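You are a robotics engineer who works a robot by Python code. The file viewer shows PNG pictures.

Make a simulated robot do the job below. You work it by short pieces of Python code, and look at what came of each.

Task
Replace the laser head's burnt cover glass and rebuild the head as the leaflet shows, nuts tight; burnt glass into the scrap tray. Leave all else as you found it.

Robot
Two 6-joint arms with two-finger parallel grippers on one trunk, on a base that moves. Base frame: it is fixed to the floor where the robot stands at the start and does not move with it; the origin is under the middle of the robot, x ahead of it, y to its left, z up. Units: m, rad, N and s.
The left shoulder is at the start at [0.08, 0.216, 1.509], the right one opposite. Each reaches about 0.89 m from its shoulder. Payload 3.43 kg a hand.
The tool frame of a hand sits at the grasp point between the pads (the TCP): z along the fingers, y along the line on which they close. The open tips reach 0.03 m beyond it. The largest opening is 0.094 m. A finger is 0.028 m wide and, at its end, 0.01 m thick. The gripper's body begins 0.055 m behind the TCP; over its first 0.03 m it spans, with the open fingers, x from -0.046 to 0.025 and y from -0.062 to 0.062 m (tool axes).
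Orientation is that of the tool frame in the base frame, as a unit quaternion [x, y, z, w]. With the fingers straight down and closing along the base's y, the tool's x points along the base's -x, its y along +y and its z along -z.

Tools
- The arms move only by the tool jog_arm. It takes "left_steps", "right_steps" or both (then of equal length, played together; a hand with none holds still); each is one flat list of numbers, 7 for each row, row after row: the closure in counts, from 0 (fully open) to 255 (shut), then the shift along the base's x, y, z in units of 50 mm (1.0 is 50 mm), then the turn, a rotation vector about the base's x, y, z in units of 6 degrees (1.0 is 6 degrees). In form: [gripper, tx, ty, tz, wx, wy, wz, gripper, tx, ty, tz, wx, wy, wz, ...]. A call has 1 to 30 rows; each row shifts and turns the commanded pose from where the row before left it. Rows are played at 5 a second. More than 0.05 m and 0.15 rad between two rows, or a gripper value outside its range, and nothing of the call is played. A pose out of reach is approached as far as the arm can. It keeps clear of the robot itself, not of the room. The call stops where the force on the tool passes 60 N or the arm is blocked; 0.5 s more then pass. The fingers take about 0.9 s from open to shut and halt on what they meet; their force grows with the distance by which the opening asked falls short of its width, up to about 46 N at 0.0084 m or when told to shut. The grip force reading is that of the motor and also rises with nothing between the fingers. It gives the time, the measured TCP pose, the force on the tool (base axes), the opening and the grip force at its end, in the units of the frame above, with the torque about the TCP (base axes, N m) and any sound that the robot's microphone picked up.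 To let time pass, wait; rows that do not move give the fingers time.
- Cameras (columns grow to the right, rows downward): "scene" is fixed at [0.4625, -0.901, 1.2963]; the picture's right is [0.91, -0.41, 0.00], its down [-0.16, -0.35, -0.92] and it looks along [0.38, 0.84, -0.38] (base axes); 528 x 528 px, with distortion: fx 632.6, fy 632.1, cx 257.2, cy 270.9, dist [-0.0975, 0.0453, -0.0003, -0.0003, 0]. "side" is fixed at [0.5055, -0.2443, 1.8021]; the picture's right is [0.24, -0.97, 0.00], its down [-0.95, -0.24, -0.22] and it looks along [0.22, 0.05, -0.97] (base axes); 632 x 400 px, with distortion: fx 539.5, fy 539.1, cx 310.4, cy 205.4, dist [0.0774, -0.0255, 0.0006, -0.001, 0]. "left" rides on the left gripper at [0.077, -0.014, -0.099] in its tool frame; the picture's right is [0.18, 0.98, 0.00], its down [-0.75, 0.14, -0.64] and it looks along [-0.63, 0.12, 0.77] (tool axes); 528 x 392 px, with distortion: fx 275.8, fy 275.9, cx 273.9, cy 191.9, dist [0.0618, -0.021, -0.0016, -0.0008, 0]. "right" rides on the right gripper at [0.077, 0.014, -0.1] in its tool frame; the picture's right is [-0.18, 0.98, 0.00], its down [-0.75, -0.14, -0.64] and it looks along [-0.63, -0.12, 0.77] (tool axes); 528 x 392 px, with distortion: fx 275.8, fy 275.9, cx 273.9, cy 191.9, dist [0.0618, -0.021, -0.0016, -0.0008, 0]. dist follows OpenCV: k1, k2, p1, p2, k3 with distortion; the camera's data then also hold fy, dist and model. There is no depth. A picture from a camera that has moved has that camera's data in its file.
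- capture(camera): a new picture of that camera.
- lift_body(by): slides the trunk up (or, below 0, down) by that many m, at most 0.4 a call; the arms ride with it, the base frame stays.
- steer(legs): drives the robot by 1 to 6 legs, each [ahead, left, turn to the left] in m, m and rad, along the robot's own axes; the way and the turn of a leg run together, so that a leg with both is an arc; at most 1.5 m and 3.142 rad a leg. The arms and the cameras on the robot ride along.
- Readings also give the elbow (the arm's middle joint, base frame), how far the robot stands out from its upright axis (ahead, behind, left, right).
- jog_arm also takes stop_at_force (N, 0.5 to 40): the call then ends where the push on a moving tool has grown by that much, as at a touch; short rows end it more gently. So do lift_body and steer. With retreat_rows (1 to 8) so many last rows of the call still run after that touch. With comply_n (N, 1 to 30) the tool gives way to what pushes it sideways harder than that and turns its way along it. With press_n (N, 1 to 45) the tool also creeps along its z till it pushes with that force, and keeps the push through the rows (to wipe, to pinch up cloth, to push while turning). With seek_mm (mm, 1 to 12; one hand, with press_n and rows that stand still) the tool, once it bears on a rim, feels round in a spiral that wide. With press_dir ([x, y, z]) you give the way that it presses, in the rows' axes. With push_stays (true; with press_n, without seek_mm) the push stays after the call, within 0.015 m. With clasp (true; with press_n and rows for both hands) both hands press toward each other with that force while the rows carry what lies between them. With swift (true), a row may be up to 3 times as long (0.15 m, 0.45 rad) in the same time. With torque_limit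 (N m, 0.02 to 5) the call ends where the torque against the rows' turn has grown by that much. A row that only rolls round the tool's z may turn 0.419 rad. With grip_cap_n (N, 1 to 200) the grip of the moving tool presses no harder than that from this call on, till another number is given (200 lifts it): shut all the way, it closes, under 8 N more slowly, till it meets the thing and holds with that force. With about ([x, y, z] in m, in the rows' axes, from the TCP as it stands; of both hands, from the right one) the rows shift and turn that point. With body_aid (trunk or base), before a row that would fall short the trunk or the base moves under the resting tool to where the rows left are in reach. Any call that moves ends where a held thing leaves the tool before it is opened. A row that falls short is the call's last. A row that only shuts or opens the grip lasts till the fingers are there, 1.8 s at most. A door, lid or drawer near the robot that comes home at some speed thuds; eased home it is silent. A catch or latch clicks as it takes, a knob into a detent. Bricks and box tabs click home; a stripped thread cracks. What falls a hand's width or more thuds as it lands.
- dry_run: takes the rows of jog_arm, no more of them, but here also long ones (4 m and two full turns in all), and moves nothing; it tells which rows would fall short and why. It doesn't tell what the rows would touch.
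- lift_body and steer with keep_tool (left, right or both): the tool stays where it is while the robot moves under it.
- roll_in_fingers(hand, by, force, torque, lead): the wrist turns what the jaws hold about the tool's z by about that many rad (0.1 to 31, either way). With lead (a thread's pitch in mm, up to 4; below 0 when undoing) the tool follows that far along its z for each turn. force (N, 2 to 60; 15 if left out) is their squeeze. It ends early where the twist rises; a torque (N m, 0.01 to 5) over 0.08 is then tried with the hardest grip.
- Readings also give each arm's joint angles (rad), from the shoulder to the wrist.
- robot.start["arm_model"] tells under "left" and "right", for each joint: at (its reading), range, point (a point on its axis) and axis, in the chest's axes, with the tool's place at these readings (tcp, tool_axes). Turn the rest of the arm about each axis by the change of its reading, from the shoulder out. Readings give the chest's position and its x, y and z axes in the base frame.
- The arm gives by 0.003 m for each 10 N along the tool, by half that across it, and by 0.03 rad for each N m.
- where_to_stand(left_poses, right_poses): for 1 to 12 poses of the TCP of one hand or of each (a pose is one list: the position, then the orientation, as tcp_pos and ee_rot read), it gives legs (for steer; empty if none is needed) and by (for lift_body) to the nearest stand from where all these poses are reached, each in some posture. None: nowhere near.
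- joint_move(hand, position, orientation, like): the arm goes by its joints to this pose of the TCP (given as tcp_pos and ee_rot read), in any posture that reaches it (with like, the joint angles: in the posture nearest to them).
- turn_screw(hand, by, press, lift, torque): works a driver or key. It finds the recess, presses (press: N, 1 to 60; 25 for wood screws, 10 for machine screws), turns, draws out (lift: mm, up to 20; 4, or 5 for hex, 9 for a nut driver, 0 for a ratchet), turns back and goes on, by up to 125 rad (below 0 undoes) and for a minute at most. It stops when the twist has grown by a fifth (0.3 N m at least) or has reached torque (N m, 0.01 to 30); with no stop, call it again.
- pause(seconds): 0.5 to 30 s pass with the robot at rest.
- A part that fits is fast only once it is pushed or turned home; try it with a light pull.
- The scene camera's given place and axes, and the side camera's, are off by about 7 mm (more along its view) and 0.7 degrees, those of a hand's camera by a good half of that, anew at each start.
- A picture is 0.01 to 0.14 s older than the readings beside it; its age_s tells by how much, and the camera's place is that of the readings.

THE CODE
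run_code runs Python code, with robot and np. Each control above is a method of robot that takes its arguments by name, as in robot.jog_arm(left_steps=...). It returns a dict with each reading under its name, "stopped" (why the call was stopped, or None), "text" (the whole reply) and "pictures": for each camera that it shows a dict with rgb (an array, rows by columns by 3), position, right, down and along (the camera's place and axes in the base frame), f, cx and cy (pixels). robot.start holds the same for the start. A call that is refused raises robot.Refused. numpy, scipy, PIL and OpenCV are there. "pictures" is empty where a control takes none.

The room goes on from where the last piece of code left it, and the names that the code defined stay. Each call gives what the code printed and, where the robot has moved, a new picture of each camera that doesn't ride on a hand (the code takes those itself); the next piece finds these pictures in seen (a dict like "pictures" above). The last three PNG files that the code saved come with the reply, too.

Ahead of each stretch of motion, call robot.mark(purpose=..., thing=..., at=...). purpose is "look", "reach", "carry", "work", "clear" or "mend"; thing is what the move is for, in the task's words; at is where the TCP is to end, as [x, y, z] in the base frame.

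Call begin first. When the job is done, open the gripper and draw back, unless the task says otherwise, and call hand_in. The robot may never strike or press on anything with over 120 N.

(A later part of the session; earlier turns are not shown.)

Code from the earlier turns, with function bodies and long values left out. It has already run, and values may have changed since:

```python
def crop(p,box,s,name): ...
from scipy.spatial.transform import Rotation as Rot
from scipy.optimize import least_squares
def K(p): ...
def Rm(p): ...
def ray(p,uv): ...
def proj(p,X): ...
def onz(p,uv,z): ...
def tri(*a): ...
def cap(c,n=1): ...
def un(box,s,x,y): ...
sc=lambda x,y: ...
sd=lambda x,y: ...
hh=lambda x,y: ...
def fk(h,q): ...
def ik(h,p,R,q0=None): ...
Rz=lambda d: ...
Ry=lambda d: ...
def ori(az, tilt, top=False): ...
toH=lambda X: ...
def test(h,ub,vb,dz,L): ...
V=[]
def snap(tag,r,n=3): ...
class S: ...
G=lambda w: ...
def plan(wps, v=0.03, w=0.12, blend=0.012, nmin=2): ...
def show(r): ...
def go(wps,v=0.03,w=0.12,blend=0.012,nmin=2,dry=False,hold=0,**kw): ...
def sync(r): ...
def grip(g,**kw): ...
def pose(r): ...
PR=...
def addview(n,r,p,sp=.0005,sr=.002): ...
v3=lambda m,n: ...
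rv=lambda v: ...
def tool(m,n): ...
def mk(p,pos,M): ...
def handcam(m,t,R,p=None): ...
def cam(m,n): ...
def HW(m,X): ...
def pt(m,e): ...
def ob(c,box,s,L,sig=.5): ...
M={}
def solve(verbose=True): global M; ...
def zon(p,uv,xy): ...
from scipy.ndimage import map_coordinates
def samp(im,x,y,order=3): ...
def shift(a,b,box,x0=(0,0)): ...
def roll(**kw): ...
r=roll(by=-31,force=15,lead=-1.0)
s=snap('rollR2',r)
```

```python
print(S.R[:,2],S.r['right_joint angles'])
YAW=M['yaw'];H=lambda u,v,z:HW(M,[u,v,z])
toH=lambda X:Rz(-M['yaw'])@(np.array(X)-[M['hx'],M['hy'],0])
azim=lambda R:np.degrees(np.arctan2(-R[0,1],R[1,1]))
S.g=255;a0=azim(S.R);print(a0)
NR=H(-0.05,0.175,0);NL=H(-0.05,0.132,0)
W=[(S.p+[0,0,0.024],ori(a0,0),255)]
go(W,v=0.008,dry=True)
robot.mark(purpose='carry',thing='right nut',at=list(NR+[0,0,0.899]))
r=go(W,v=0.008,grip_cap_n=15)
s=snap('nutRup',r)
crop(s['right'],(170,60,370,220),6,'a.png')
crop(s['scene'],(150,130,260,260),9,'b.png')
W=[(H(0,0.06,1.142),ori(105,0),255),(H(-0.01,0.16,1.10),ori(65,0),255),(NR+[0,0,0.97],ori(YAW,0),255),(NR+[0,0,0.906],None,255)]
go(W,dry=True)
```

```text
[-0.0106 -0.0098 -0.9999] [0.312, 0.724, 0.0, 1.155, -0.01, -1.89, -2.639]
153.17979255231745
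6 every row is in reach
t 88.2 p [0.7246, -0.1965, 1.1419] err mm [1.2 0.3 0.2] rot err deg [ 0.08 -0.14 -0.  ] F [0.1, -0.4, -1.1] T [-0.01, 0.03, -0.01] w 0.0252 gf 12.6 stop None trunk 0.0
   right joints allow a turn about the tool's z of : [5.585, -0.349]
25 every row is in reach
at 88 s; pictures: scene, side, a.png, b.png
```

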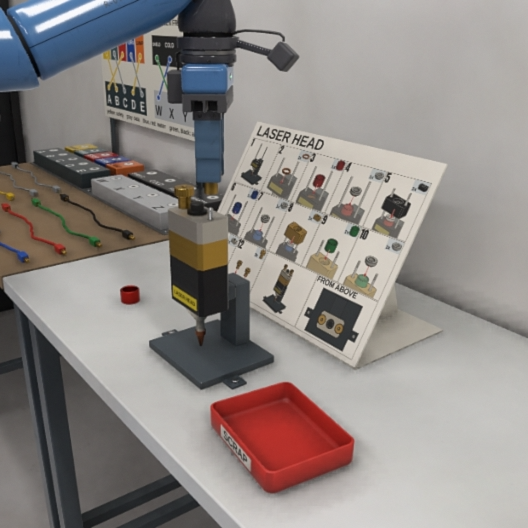

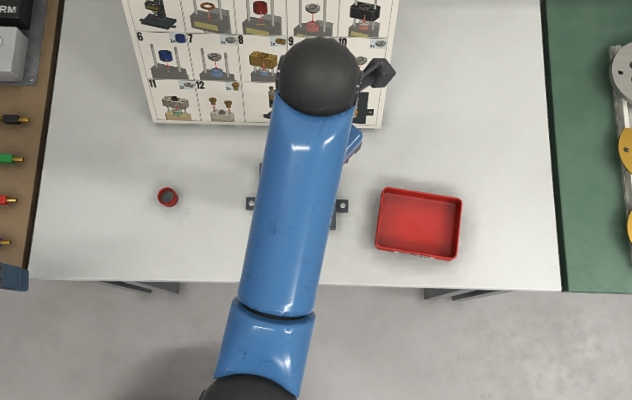

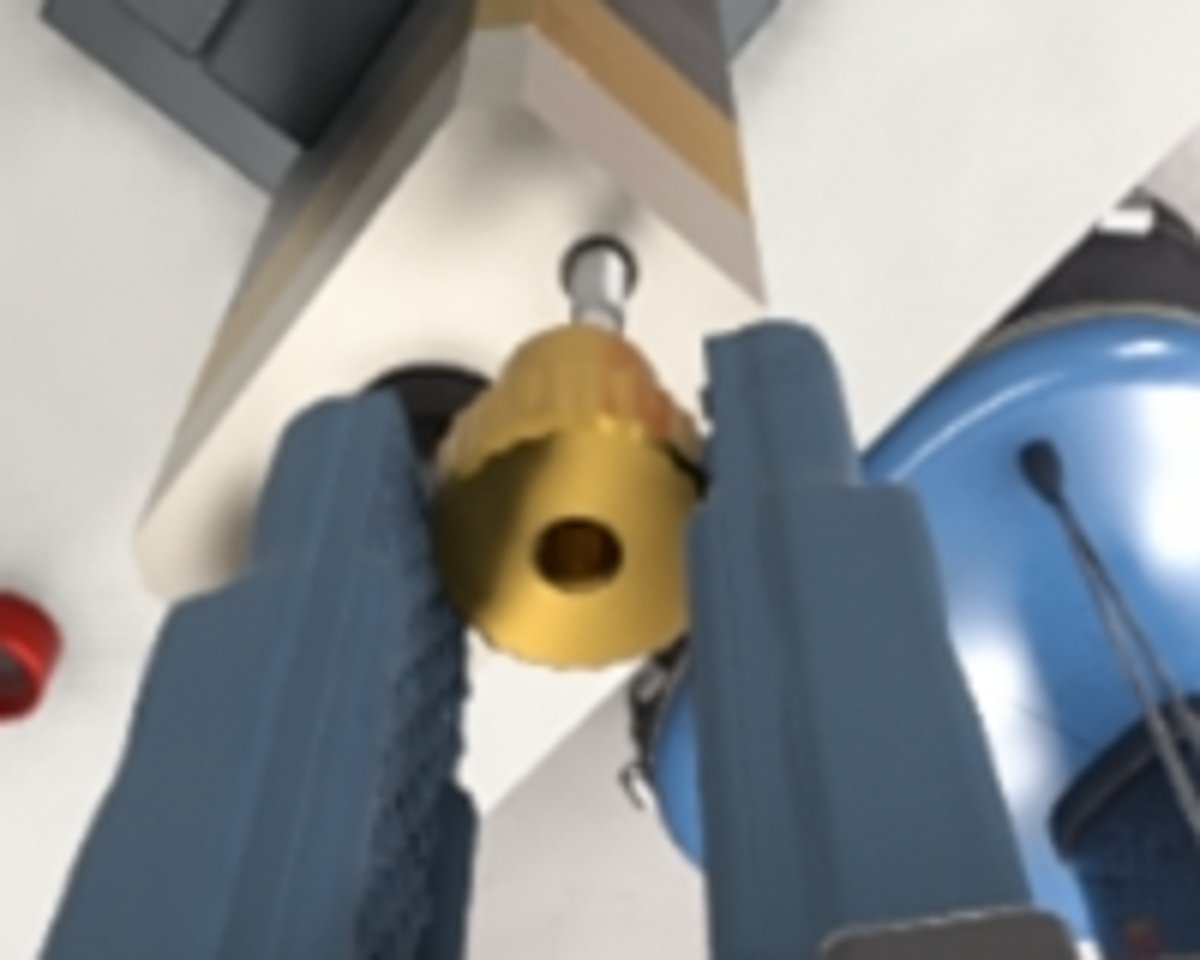

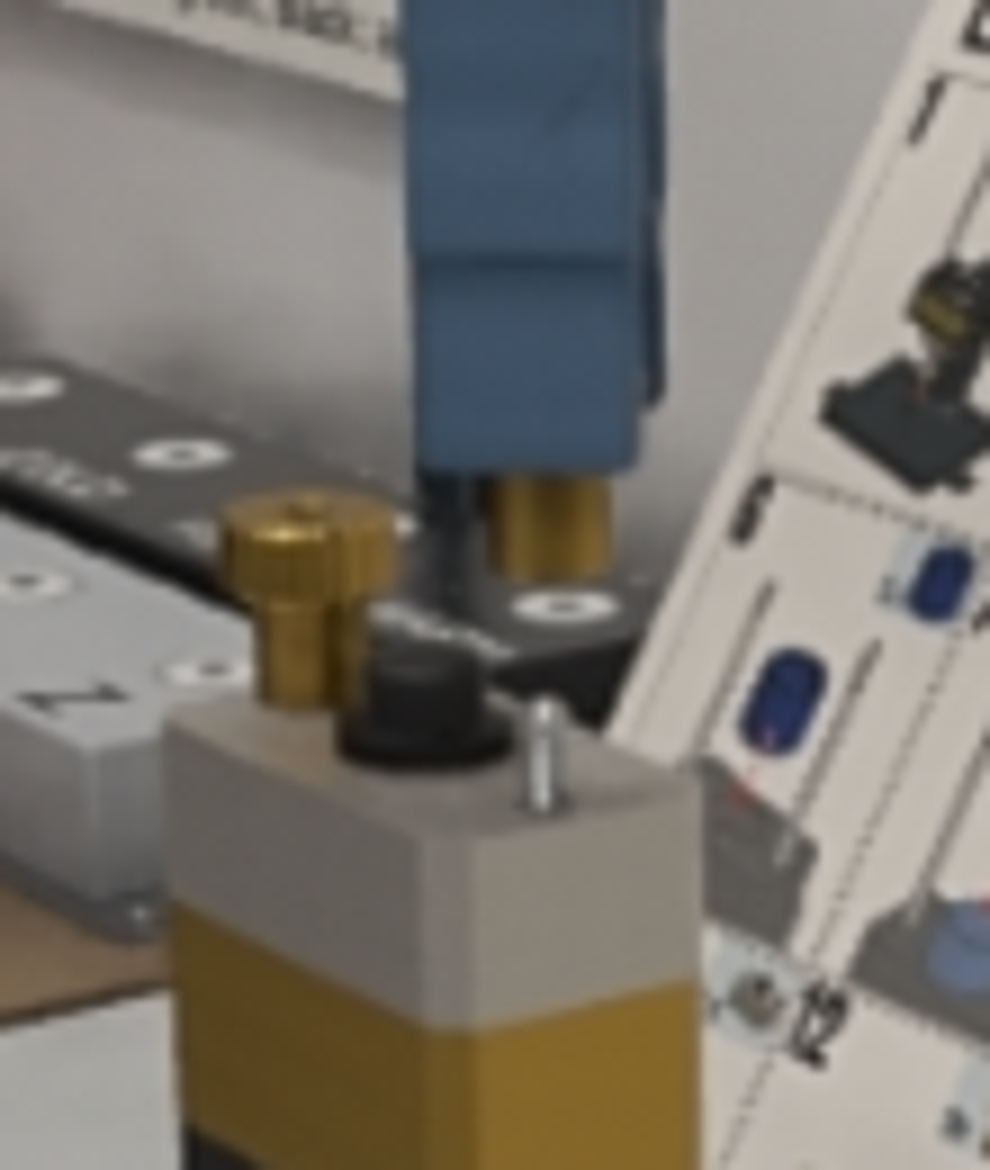

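```python
S.p=S.p+[0.0007,0.0002,0]
W=[(H(0.012,0.01,1.154),ori(125,0),255),(H(0.008,0.07,1.15),ori(100,0),255),(H(-0.015,0.16,1.09),ori(60,0),255),(NR+[0,0,0.97],ori(YAW,0),255),(NR+[0,0,0.907],None,255)]
def safe(W,**kw):
    k2={k:v for k,v in kw.items() if k in('v','w','blend','nmin')}
    rows=plan(W,**k2)[0];t=robot.dry_run(right_steps=[float(x) for x in rows.ravel()])['text']
    if 'every row is in reach' not in t: raise RuntimeError(t)
    return go(W,**kw)
r=safe(W)
r=go([(S.p+[0,0,-0.012],None,None)],v=0.0015,stop_at_force=2)
s=snap('nutRdown',r)
crop(s['right'],(0,0,528,392),2.5,'a.png')
crop(s['scene'],(90,240,200,350),9,'b.png')
```

```text
t 93.5 p [0.6297, -0.0059, 0.9079] err mm [0.3 1.4 0.9] rot err deg [-0.11 -0.01  0.49] F [0.1, -0.4, -0.6] T [-0.02, 0.01, 0.01] w 0.0252 gf 12.7 stop None trunk 0.0
   right joints allow a turn about the tool's z of : [2.793, -3.142]
t 96.0 p [0.6305, -0.0082, 0.898] err mm [ 1.1 -0.9  3. ] rot err deg [0.   0.   0.49] F [0.1, 0.3, 0.4] T [0.0, -0.01, 0.0] w 0.0252 gf 12.5 stop stopped in row 10 (right hand): the force on the tool changed by as much as was asked; the commanded pose now lies on the row's line, as far along as the tool got trunk 0.0
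   right joints allow a turn about the tool's z of : [2.793, -3.142]
   stopped in row 10 (right hand) : the force on the tool changed by as much as was asked; the commanded pose now lies on the row's line, as far along as the tool got
at 96 s; pictures: scene, side, a.png, b.png
```

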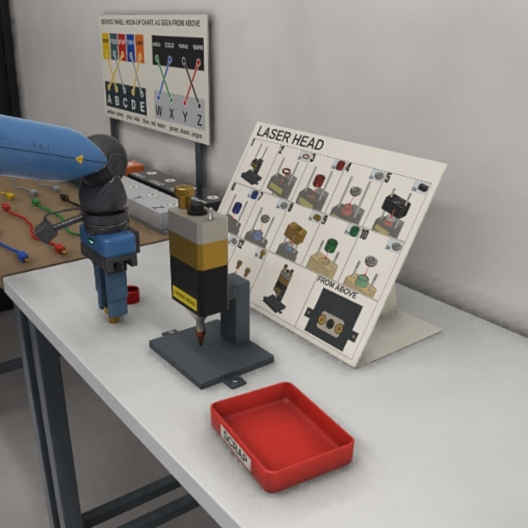

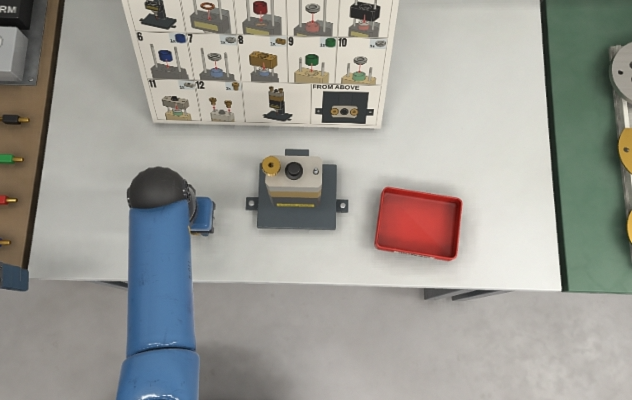

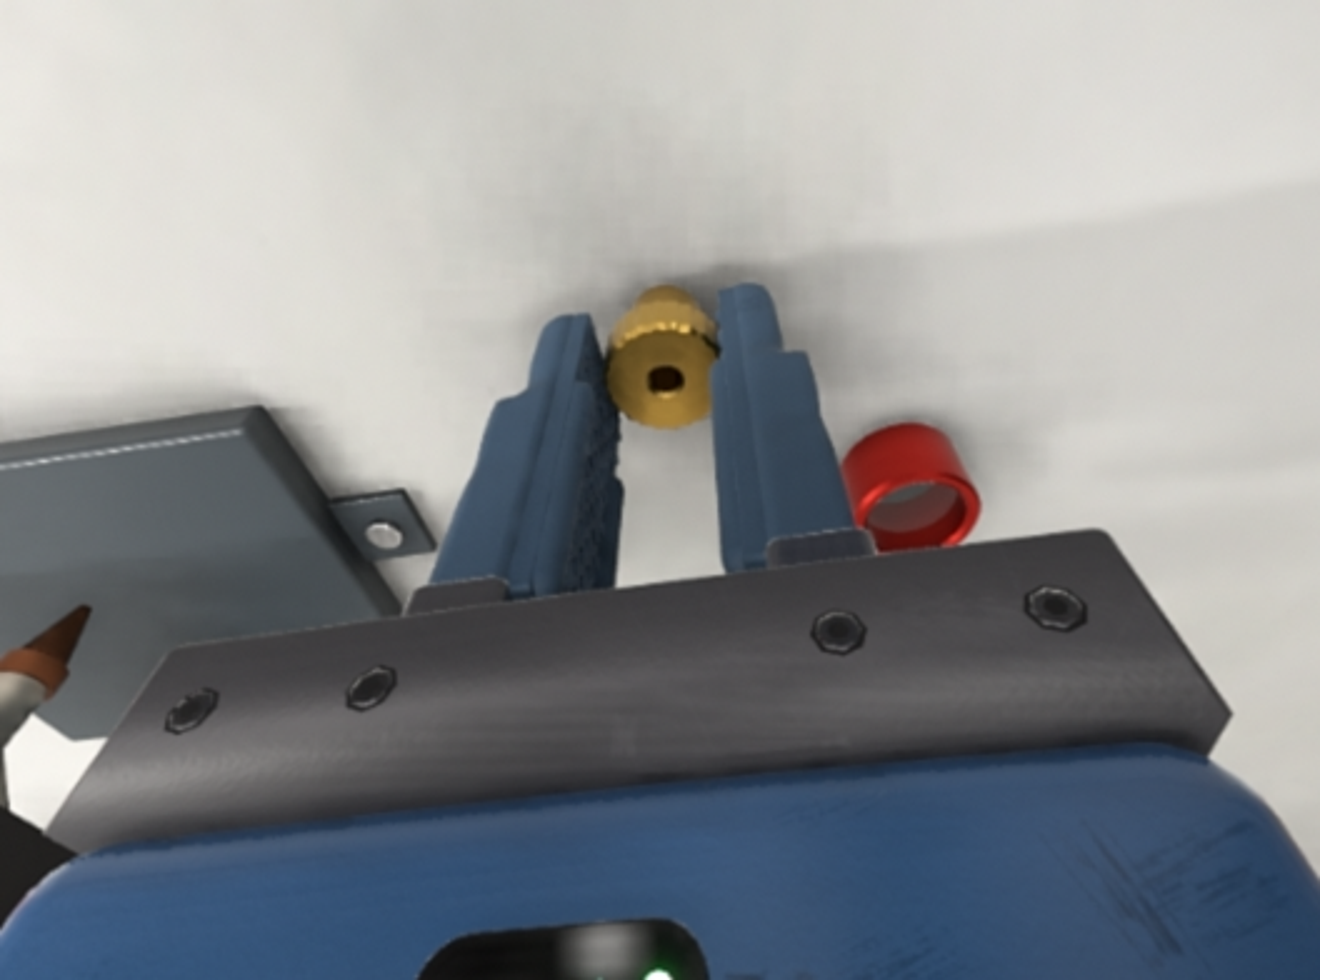

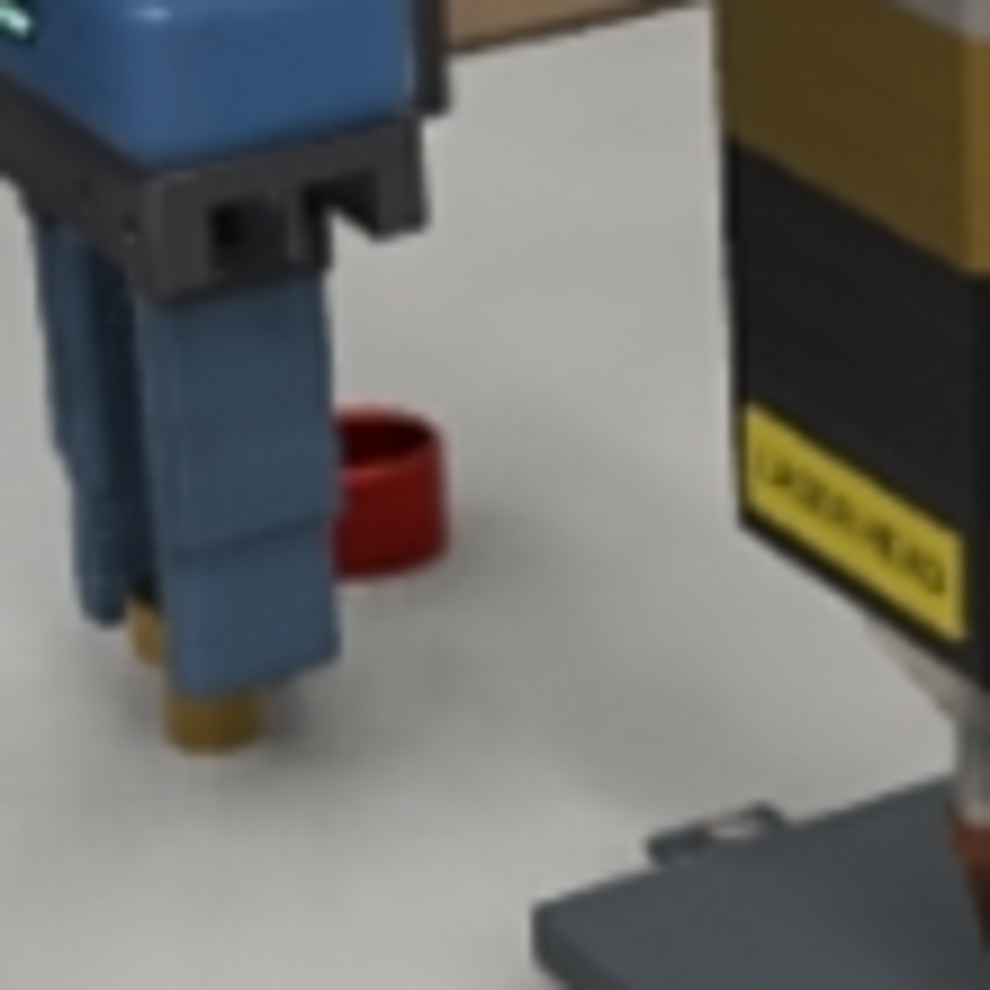

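```python
VT={v['tag']:v for v in V}
def av(n,tag,**k):
    v=[v for v in V if v['tag']==tag][-1];addview(n,v['r'],v['right'],**k)
av('v4','rollR2');av('v5','nutRup');av('v6','nutRdown')
ob('v4',(170,60),6,[('H','b,c-a,z3',425,191),('H','b-c,-a,z3',497,184),('H','b,c-a,z2',440,91),('H','b-c,-a,z2',504,87),('H','c-b,-a,z2',746,295),('H','b,a-c,z3',73,645),('v4','fx,-h,fz',394,394),('v4','fx,h,fz',703,339)])
ob('v5',(170,60),6,[('H','b,c-a,z3',457,107),('H','b-c,-a,z3',521,103),('H','b,c-a,z2',472,28),('H','b-c,-a,z2',529,25),('H','c-b,-a,z2',750,216),('H','c-b,-a,z3',763,305),('H','b,a-c,z3',135,533),('H','0,-s,z3',599,270)])
ob('v6',(0,0),2.5,[('H','pf,pv,pz',247,430),('H','pf,pv,z0',262,406),('H','tu,tv,z0+tz/2',437,552),('H','0,bv,z0+tz',383,534),('H','0,0,nz',88,607),('W','gx,gy,gz',917,514)],.8)
ob('scene',(150,130),9,[('H','0,-s,z3',544,805)])
solve()
SPOT={}
S.p=NR+[0.0005,0.0002,0.898];S.R=ori(YAW+.4,0);SPOT['nutR']=(S.p.copy(),S.R.copy())
robot.mark(purpose='clear',thing='right nut',at=list(S.p+[0,0,.03]))
grip(G(0.037))
tg=H(0,M['s'],1.1095)
robot.mark(purpose='reach',thing='left nut',at=list(tg))
r=safe([(S.p+[0,0,0.05],None,None),(H(-0.01,0.13,1.115),ori(YAW,0),None),(H(0,0.075,1.134),None,None),(tg+[0,0,0.02],None,None)])
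s=snap('hoverL',r)
crop(s['right'],(130,20,370,200),5,'a.png')
crop(s['scene'],(150,130,260,260),9,'b.png')
```

```text
cost 75.06910246389054 hx 0.7161~0.0003; hy -0.1672~0.0003; yaw 12.6684~0.1291; a 0.0396~0.0002; b 0.0226~0.0001; c 0.0048~0.0001; zb 0.9343~0.0009; z1 0.9980~0.0008; z2 1.0324~0.0008; z3 1.0592~0.0008; z4 1.0873~0.0008; s 0.0308~0.0002; ll 0.0302~0.0002; lz0 0.9388~0.0010; lz1 0.9562~0.0009; pf -0.0437~0.0003; pb 0.0744~0.0006; pv 0.0694~0.0003; pz 0.8598~0.0010; z0 0.8509~0.0010; tu 0.0115~0.0002; tv 0.0916~0.0003; tz 0.0032~0.0007; bv 0.0822~0.0003; nz 0.8683~0.0011; fx 0.0135~0.0001; fz 0.0300~0.0007; fy 0.0008~0.0001; gx 0.6715~0.0009; gy 0.0576~0.0009; gz 0.8689~0.0014; scenet0 0.0050~0.0025; scener0 -0.0029~0.0029; scenet1 0.0057~0.0024; scener1 -0.0094~0.0017; scenet2 -0.0003~0.0024; scener2 -0.0072~0.0032; sidet0 0.0002~0.0025; sider0 -0.0022~0.0023; sidet1 0.0024~0.0022; sider1 -0.0045~0.0026; sidet2 -0.0060~0.0028; sider2 0.0001~0.0034; handt0 -0.0026~0.0004; handr0 -0.0053~0.0014; handt1 0.0029~0.0003; handr1 -0.0054~0.0021; handt2 -0.0015~0.0008; handr2 -0.0039~0.0017; v0t0 -0.0001~0.0005; v0r0 -0.0008~0.0017; v0t1 -0.0000~0.0005; v0r1 0.0010~0.0019; v0t2 -0.0001~0.0005; v0r2 0.0004~0.0017; v1t0 0.0005~0.0004; v1r0 0.0007~0.0016; v1t1 0.0001~0.0004; v1r1 -0.0014~0.0018; v1t2 -0.0002~0.0004; v1r2 0.0002~0.0017; v2t0 -0.0004~0.0003; v2r0 0.0005~0.0014; v2t1 0.0001~0.0003; v2r1 0.0012~0.0017; v2t2 -0.0000~0.0004; v2r2 0.0001~0.0017; v3t0 -0.0002~0.0003; v3r0 0.0006~0.0019; v3t1 -0.0002~0.0003; v3r1 0.0003~0.0019; v3t2 0.0000~0.0004; v3r2 -0.0004~0.0020; v4t0 0.0006~0.0004; v4r0 0.0012~0.0020; v4t1 0.0006~0.0003; v4r1 -0.0001~0.0019; v4t2 0.0003~0.0005; v4r2 0.0006~0.0019; v5t0 -0.0001~0.0004; v5r0 -0.0002~0.0019; v5t1 -0.0005~0.0003; v5r1 0.0007~0.0019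; v5t2 0.0003~0.0005; v5r2 -0.0002~0.0019; v6t0 -0.0002~0.0004; v6r0 0.0005~0.0019; v6t1 -0.0001~0.0004; v6r1 0.0005~0.0020; v6t2 -0.0002~0.0005; v6r2 -0.0010~0.0019
v2 -b,-ll,lz0 [-0.4213  1.041 ]
v2 -b,a-c,z3 [-1.2155 -0.3256]
v1 -tu,-tv,z0+tz [0.0301 1.0977]
v1 -fx,h,fz [-0.4764 -1.7144]
v0 0,bv,z0+tz/2 [-1.2345 -0.7036]
scene 0,bv,z0+tz/2 [0.1186 1.0452]
v3 -fx,-h,fz [0.1592 1.4896]
v6 0,bv,z0+tz [ 1.489 -0.687]
t 96.8 p [0.6306, -0.0082, 0.8979] err mm [ 0.7 -1.1 -0.1] rot err deg [0.   0.   0.09] F [-0.6, 0.4, 0.3] T [-0.03, 0.03, 0.0] w 0.037 gf 0.2 stop None trunk 0.0
   left_mean force : [0.0, 0.17, -0.11]
   right_mean force : [0.12, -0.34, -0.09]
   right joints allow a turn about the tool's z of : [2.793, -3.142]
t 99.9 p [0.7079, -0.1371, 1.1299] err mm [-1.4  0.   0.4] rot err deg [ 0.13 -0.1   0.03] F [0.1, 0.0, 0.1] T [-0.02, 0.01, -0.02] w 0.037 gf 0.1 stop None trunk 0.0
   right joints allow a turn about the tool's z of : [2.967, -2.793]
at 100 s; pictures: scene, side, a.png, b.png
```

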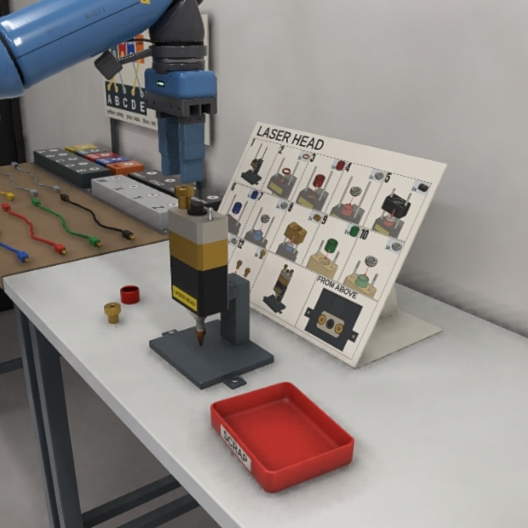

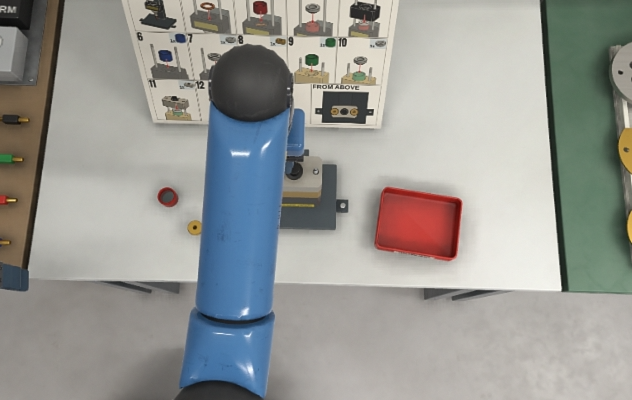

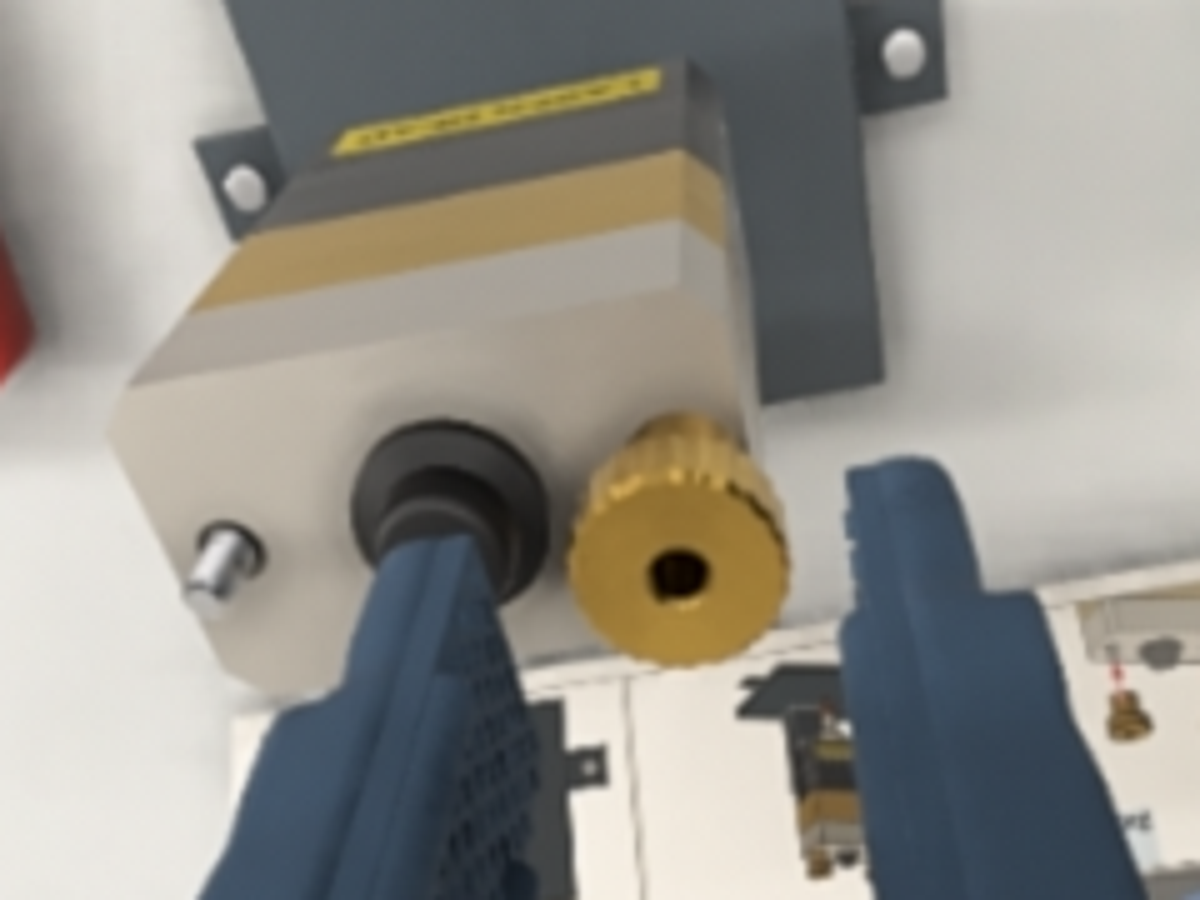

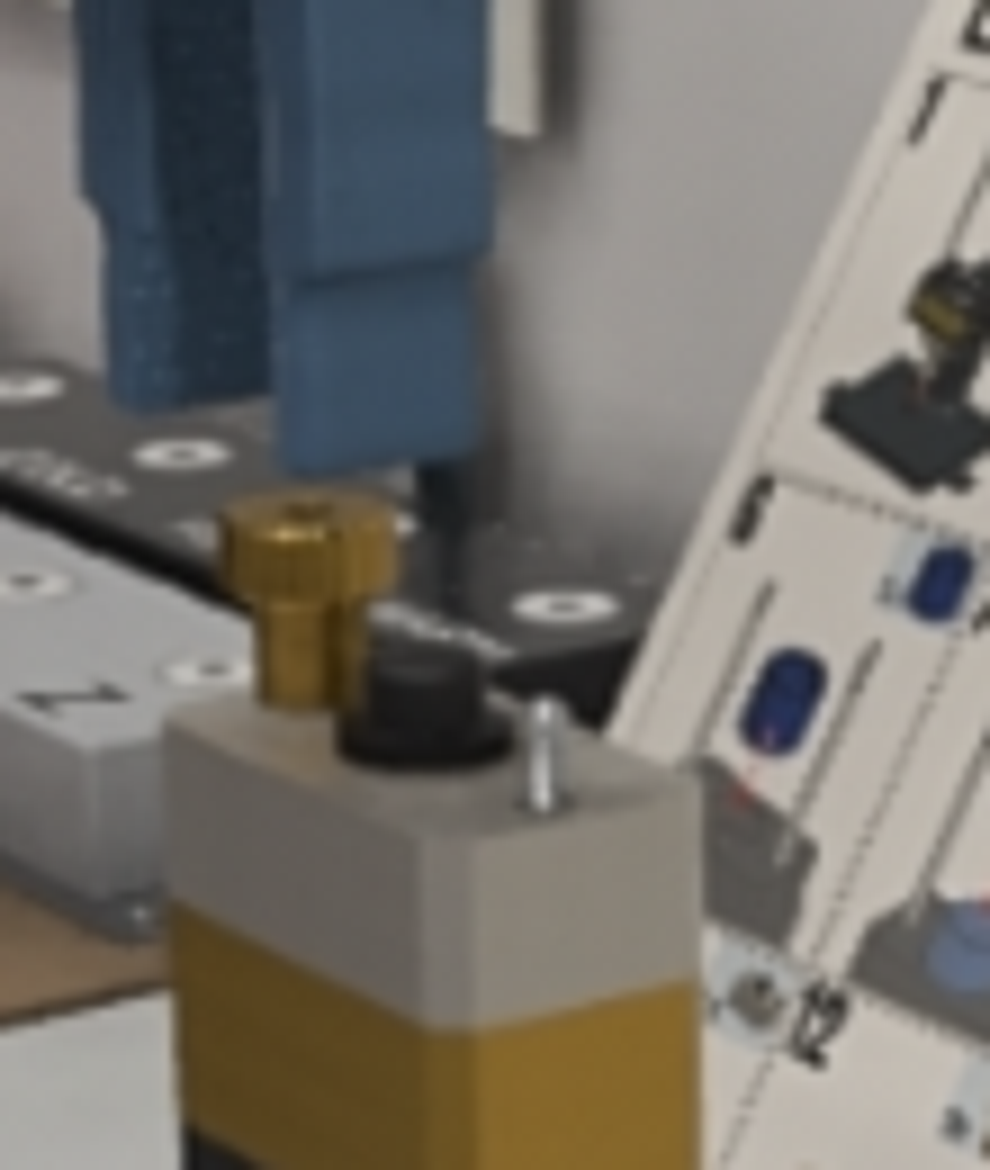

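```python
PR['z0']=(0.8485,.001);PR['pv']=(.07,.0002);PR['s']=(.031,.0001);PR['a']=(.04,.00015)
av('v7','hoverL')
ob('v7',(130,20),5,[('H','0,s,z4',679,576),('H','0,-s,z3',231,549),('H','-b,-ll,lz0',349,130),('H','-b,-ll,lz1',328,157),('H','-b,ll,lz0',661,66),('H','-b,ll,lz1',659,88),('H','-b,c-a,z1',249,235),('H','-b,a-c,z1',683,149),('H','-b,c-a,z2',189,312),('H','-b,a-c,z2',682,218),('H','c-b,a,z2',724,251),('H','-b,c-a,z3',129,387),('H','c-b,-a,z3',106,435),('H','pb,pv,pz',885,381),('H','tu,tv,z0+tz',946,96),('H','-tu,-tv,z0+tz',192,143)])
solve(False)
def rel(n):
    t,R=tool(M,n);print('true',t,'H',toH(t),'true-cmd mm',((t-S.p)*1e3).round(1),'rot',np.degrees(Rot.from_matrix(R@S.R.T).as_rotvec()).round(2));return t,R
print({k:round(M[k],4) for k in ['hx','hy','yaw','z0','z1','z2','z3','z4','zb','b']})
t,R=rel('v7');S.p=t
tg=H(0,M['s'],M['z4']+0.022)
r=go([(tg+[0,0,.012],None,G(0.034)),(tg,None,G(0.034))],v=0.01,blend=0.003)
s=snap('atL',r)
crop(s['right'],(170,60,370,220),6,'a.png')
crop(s['scene'],(150,130,260,260),9,'b.png')
```

```text
v2 -b,-ll,lz0 [-0.4022  0.9634]
v2 -b,a-c,z3 [-1.1936 -0.3361]
v2 c-b,-a,z3 [-0.2778  0.994 ]
v1 -tu,-tv,z0+tz [0.1217 1.1507]
v1 -fx,h,fz [-0.5604 -1.6237]
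v0 0,bv,z0+tz/2 [-1.4071 -0.7444]
scene 0,bv,z0+tz/2 [0.1374 1.066 ]
v3 -fx,-h,fz [0.1415 1.5499]
v5 b,a-c,z3 [-0.4503  1.0327]
v6 0,bv,z0+tz [ 1.5726 -0.7425]
{'hx': np.float64(0.7162), 'hy': np.float64(-0.1671), 'yaw': np.float64(12.685), 'z0': np.float64(0.8497), 'z1': np.float64(0.9972), 'z2': np.float64(1.0318), 'z3': np.float64(1.0587), 'z4': np.float64(1.0867), 'zb': np.float64(0.9333), 'b': np.float64(0.0227)}
true [ 0.7077 -0.1367  1.1298] H [-0.0017  0.0315  1.1298] true-cmd mm [-1.7  0.4  0.3] rot [ 0.16 -0.15  0.01]
t 101.2 p [0.7101, -0.1378, 1.1093] err mm [ 0.7 -0.9  0.6] rot err deg [ 0.01 -0.11  0.03] F [-1.1, -0.2, -0.8] T [0.02, -0.01, 0.03] w 0.0338 gf 0.1 stop None trunk 0.0
   right joints allow a turn about the tool's z of : [2.967, -2.793]
at 101 s; pictures: scene, side, a.png, b.png
```

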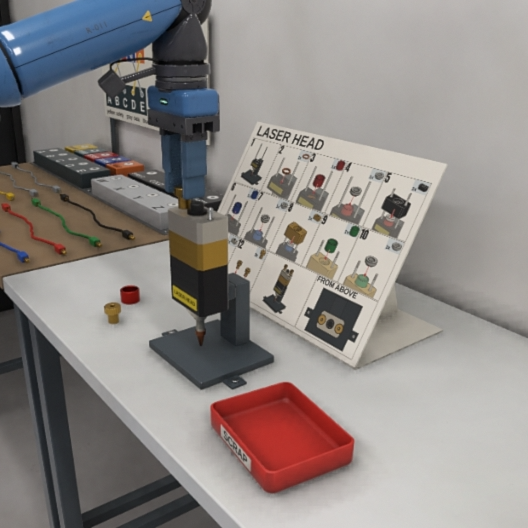

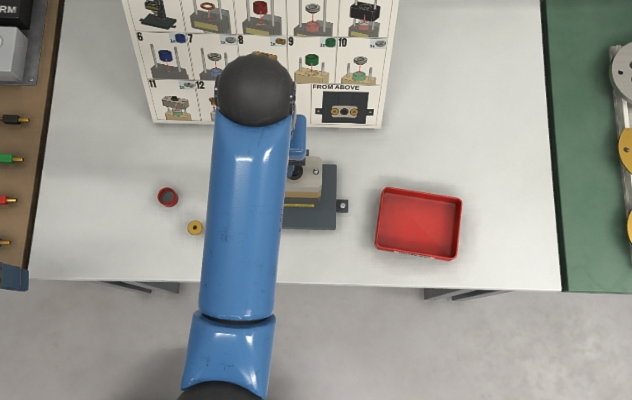

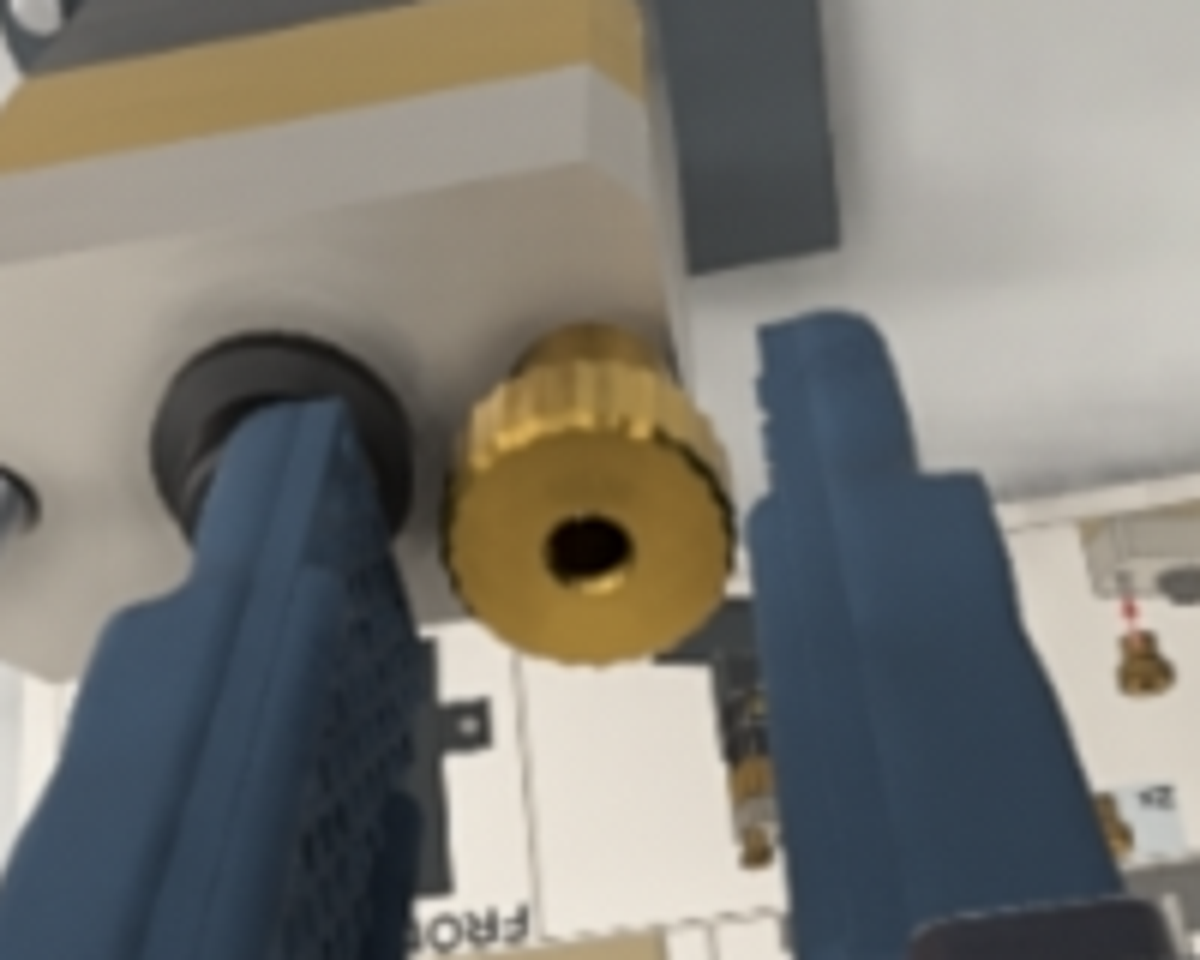

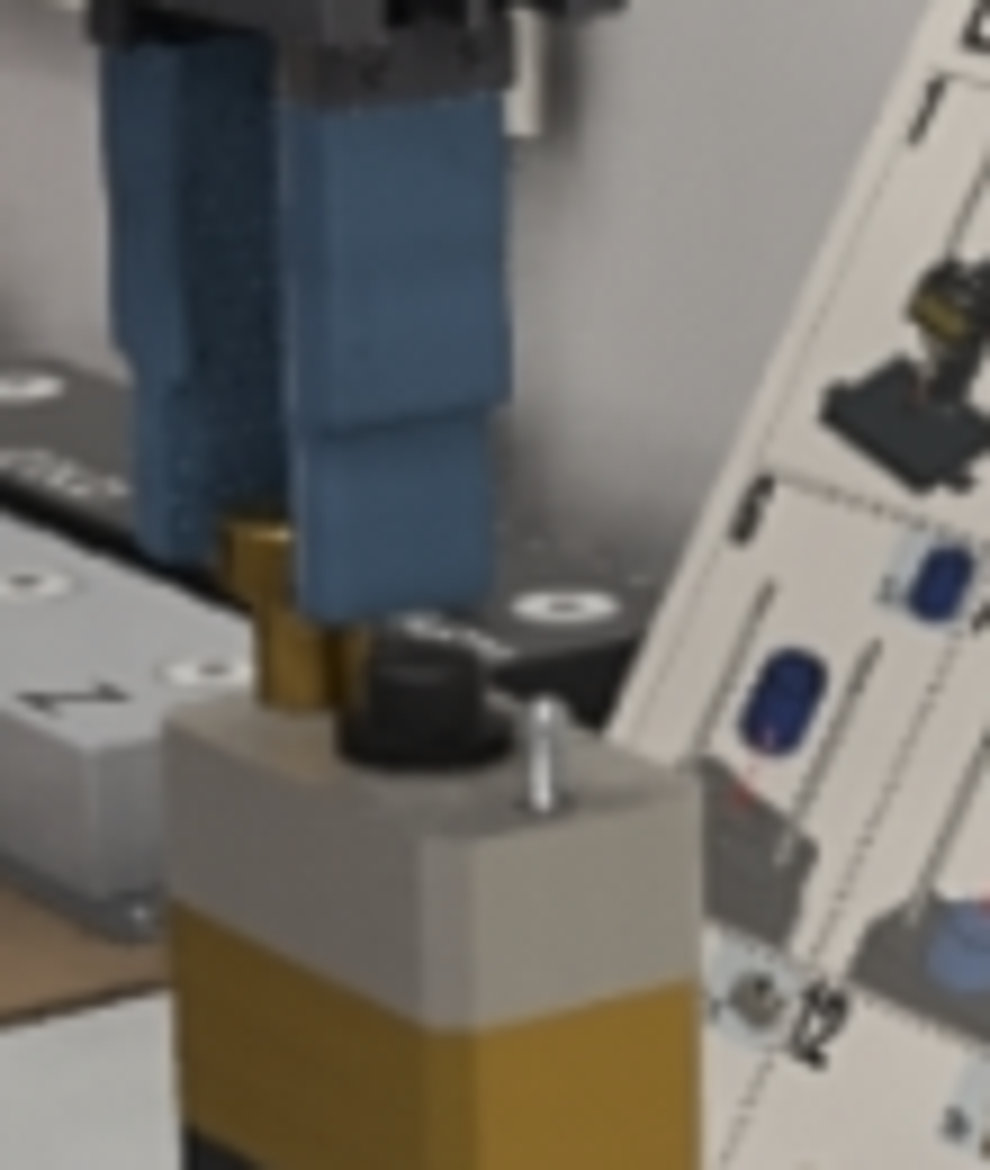

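```python
Hd=lambda u,v,z:Rz(M['yaw'])@np.array([u,v,z],float)
robot.mark(purpose='work',thing='left nut',at=list(tg+[0,0,.009]))
r=go([(S.p+Hd(-0.0001,0.0009,0),None,G(0.03))],nmin=1)
r=roll(by=-31,force=20,torque=1.0,lead=-1.0)
s=snap('rollL',r)
crop(s['right'],(170,60,370,220),6,'a.png')
crop(s['scene'],(150,130,260,260),9,'b.png')
```

```text
t 102.0 p [0.71, -0.1372, 1.1082] err mm [ 0.9 -1.1 -0.5] rot err deg [0.   0.   0.03] F [-0.2, -0.1, 0.2] T [-0.01, 0.0, -0.01] w 0.0311 gf 0.0 stop None trunk 0.0
   right joints allow a turn about the tool's z of : [2.967, -2.793]
t 167.1 p [0.7106, -0.1363, 1.1138] err mm [ 1.5 -0.2  5.1] rot err deg [ -1.22   0.16 140.21] F [0.1, -0.3, -0.5] T [-0.02, -0.05, 0.02] w 0.0393 gf 0.2 stop None trunk 0.0
   left_mean force : [-0.11, -0.48, 0.09]
   right_mean force : [-1.07, -0.44, -1.63]
   fingers rolled : -24.435
   strokes : 9
at 167 s; pictures: scene, side, a.png, b.png
```

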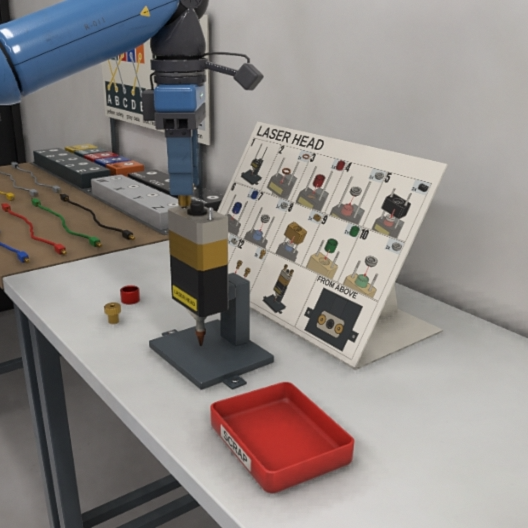

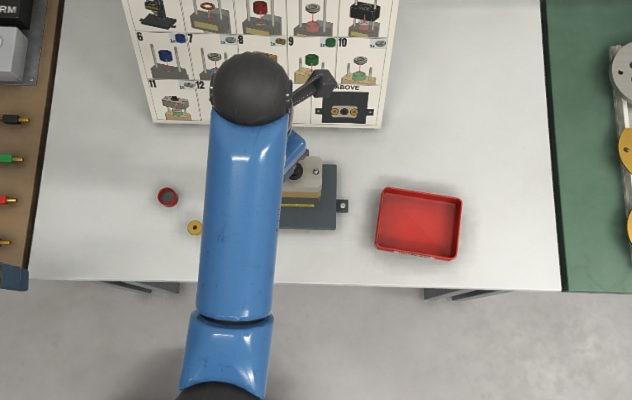

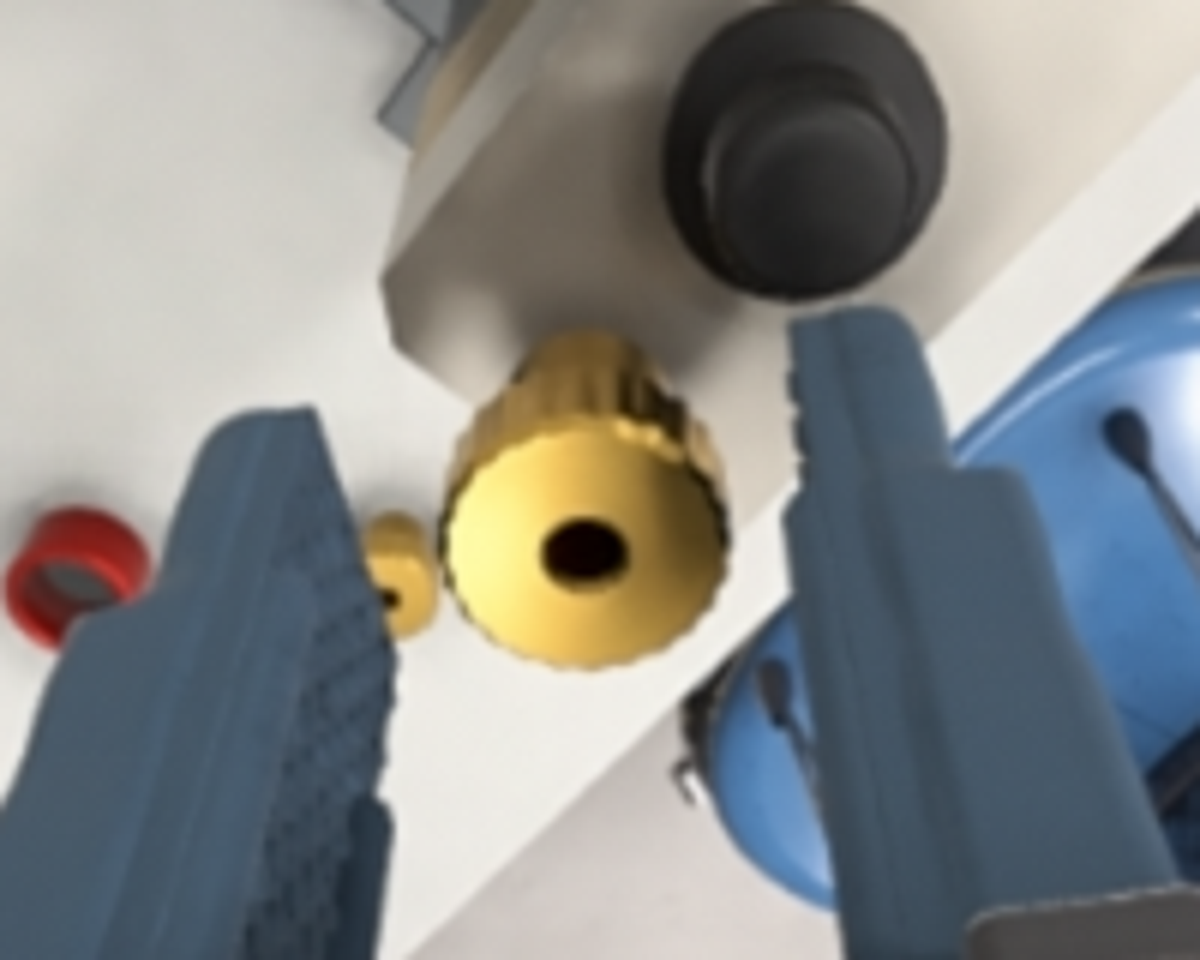

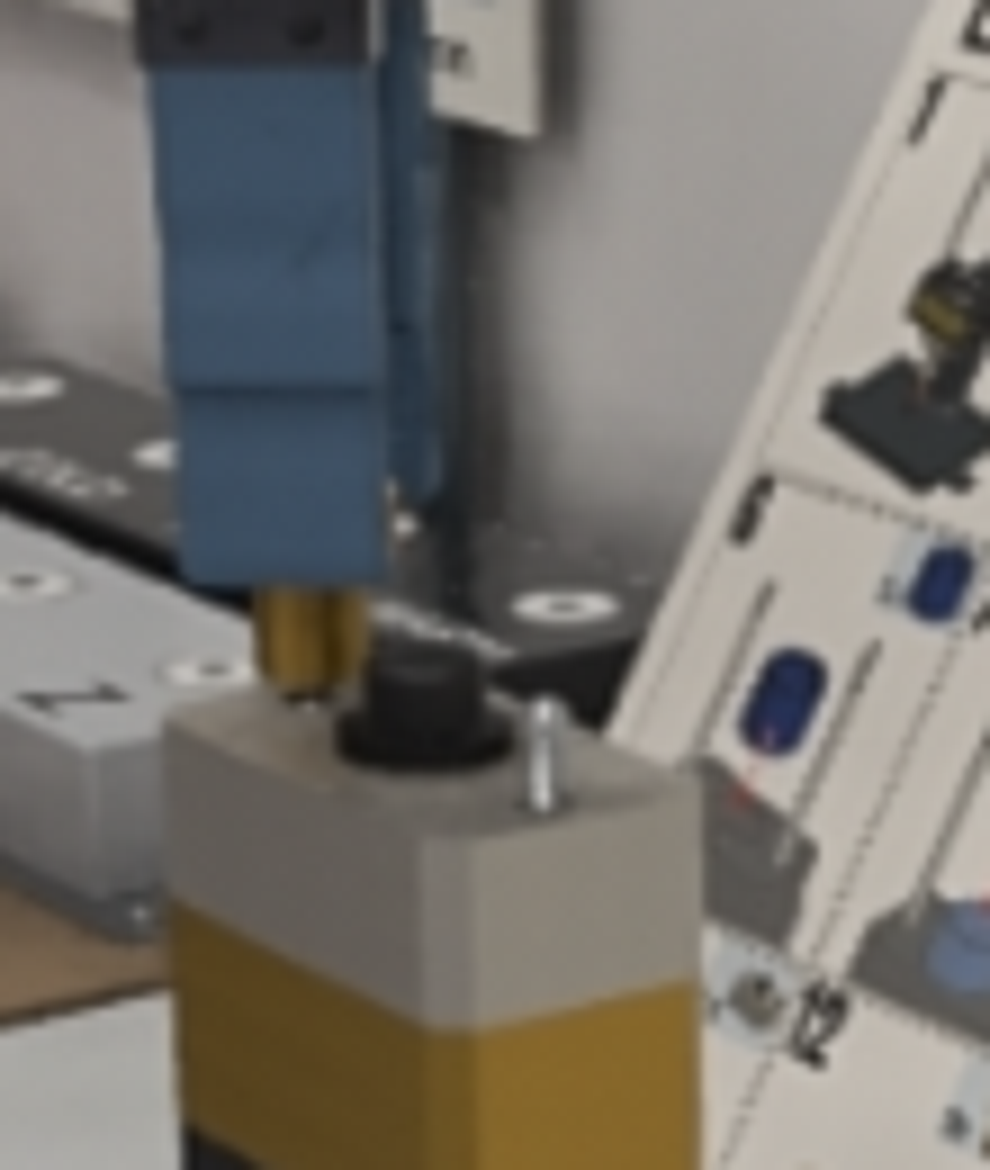

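```python
print(r['text'][-300:], S.R[:,2])
r=roll(by=-12,force=15,lead=-1.0)
print(S.R[:,2],azim(S.R))
s=snap('rollL2',r)
crop(s['right'],(170,60,370,220),6,'a.png')
crop(s['scene'],(150,130,260,260),9,'b.png')
```

```text
.25]
trunk travel left (down, up): [-0.84, 0.0]
robot x, y, heading: [-0.0064, -0.0415, 0.349]
stands out: [0.702, 0.378, 0.342, 0.426]
chest position: [-0.0054, -0.0419, 1.5085]
chest axes: [[0.9393, 0.3432, -0.0003], [-0.3432, 0.9393, 0.0], [0.0003, 0.0001, 1.0]]
fingers rolled: -24.435
strokes: 9 [ 0.0146 -0.0076 -0.9999]
t 179.5 p [0.7094, -0.1374, 1.1192] err mm [-1.2 -1.1  5.4] rot err deg [ 0.13  0.56 -0.  ] F [-0.7, 0.8, -0.9] T [0.0, 0.03, 0.01] w 0.0254 gf 12.4 stop it has come off its thread and is still held trunk 0.0
   fingers rolled : -3.142
   strokes : 2
[ 0.0049 -0.0053 -1.    ] 152.92780520304422
at 179 s; pictures: scene, side, a.png, b.png
```

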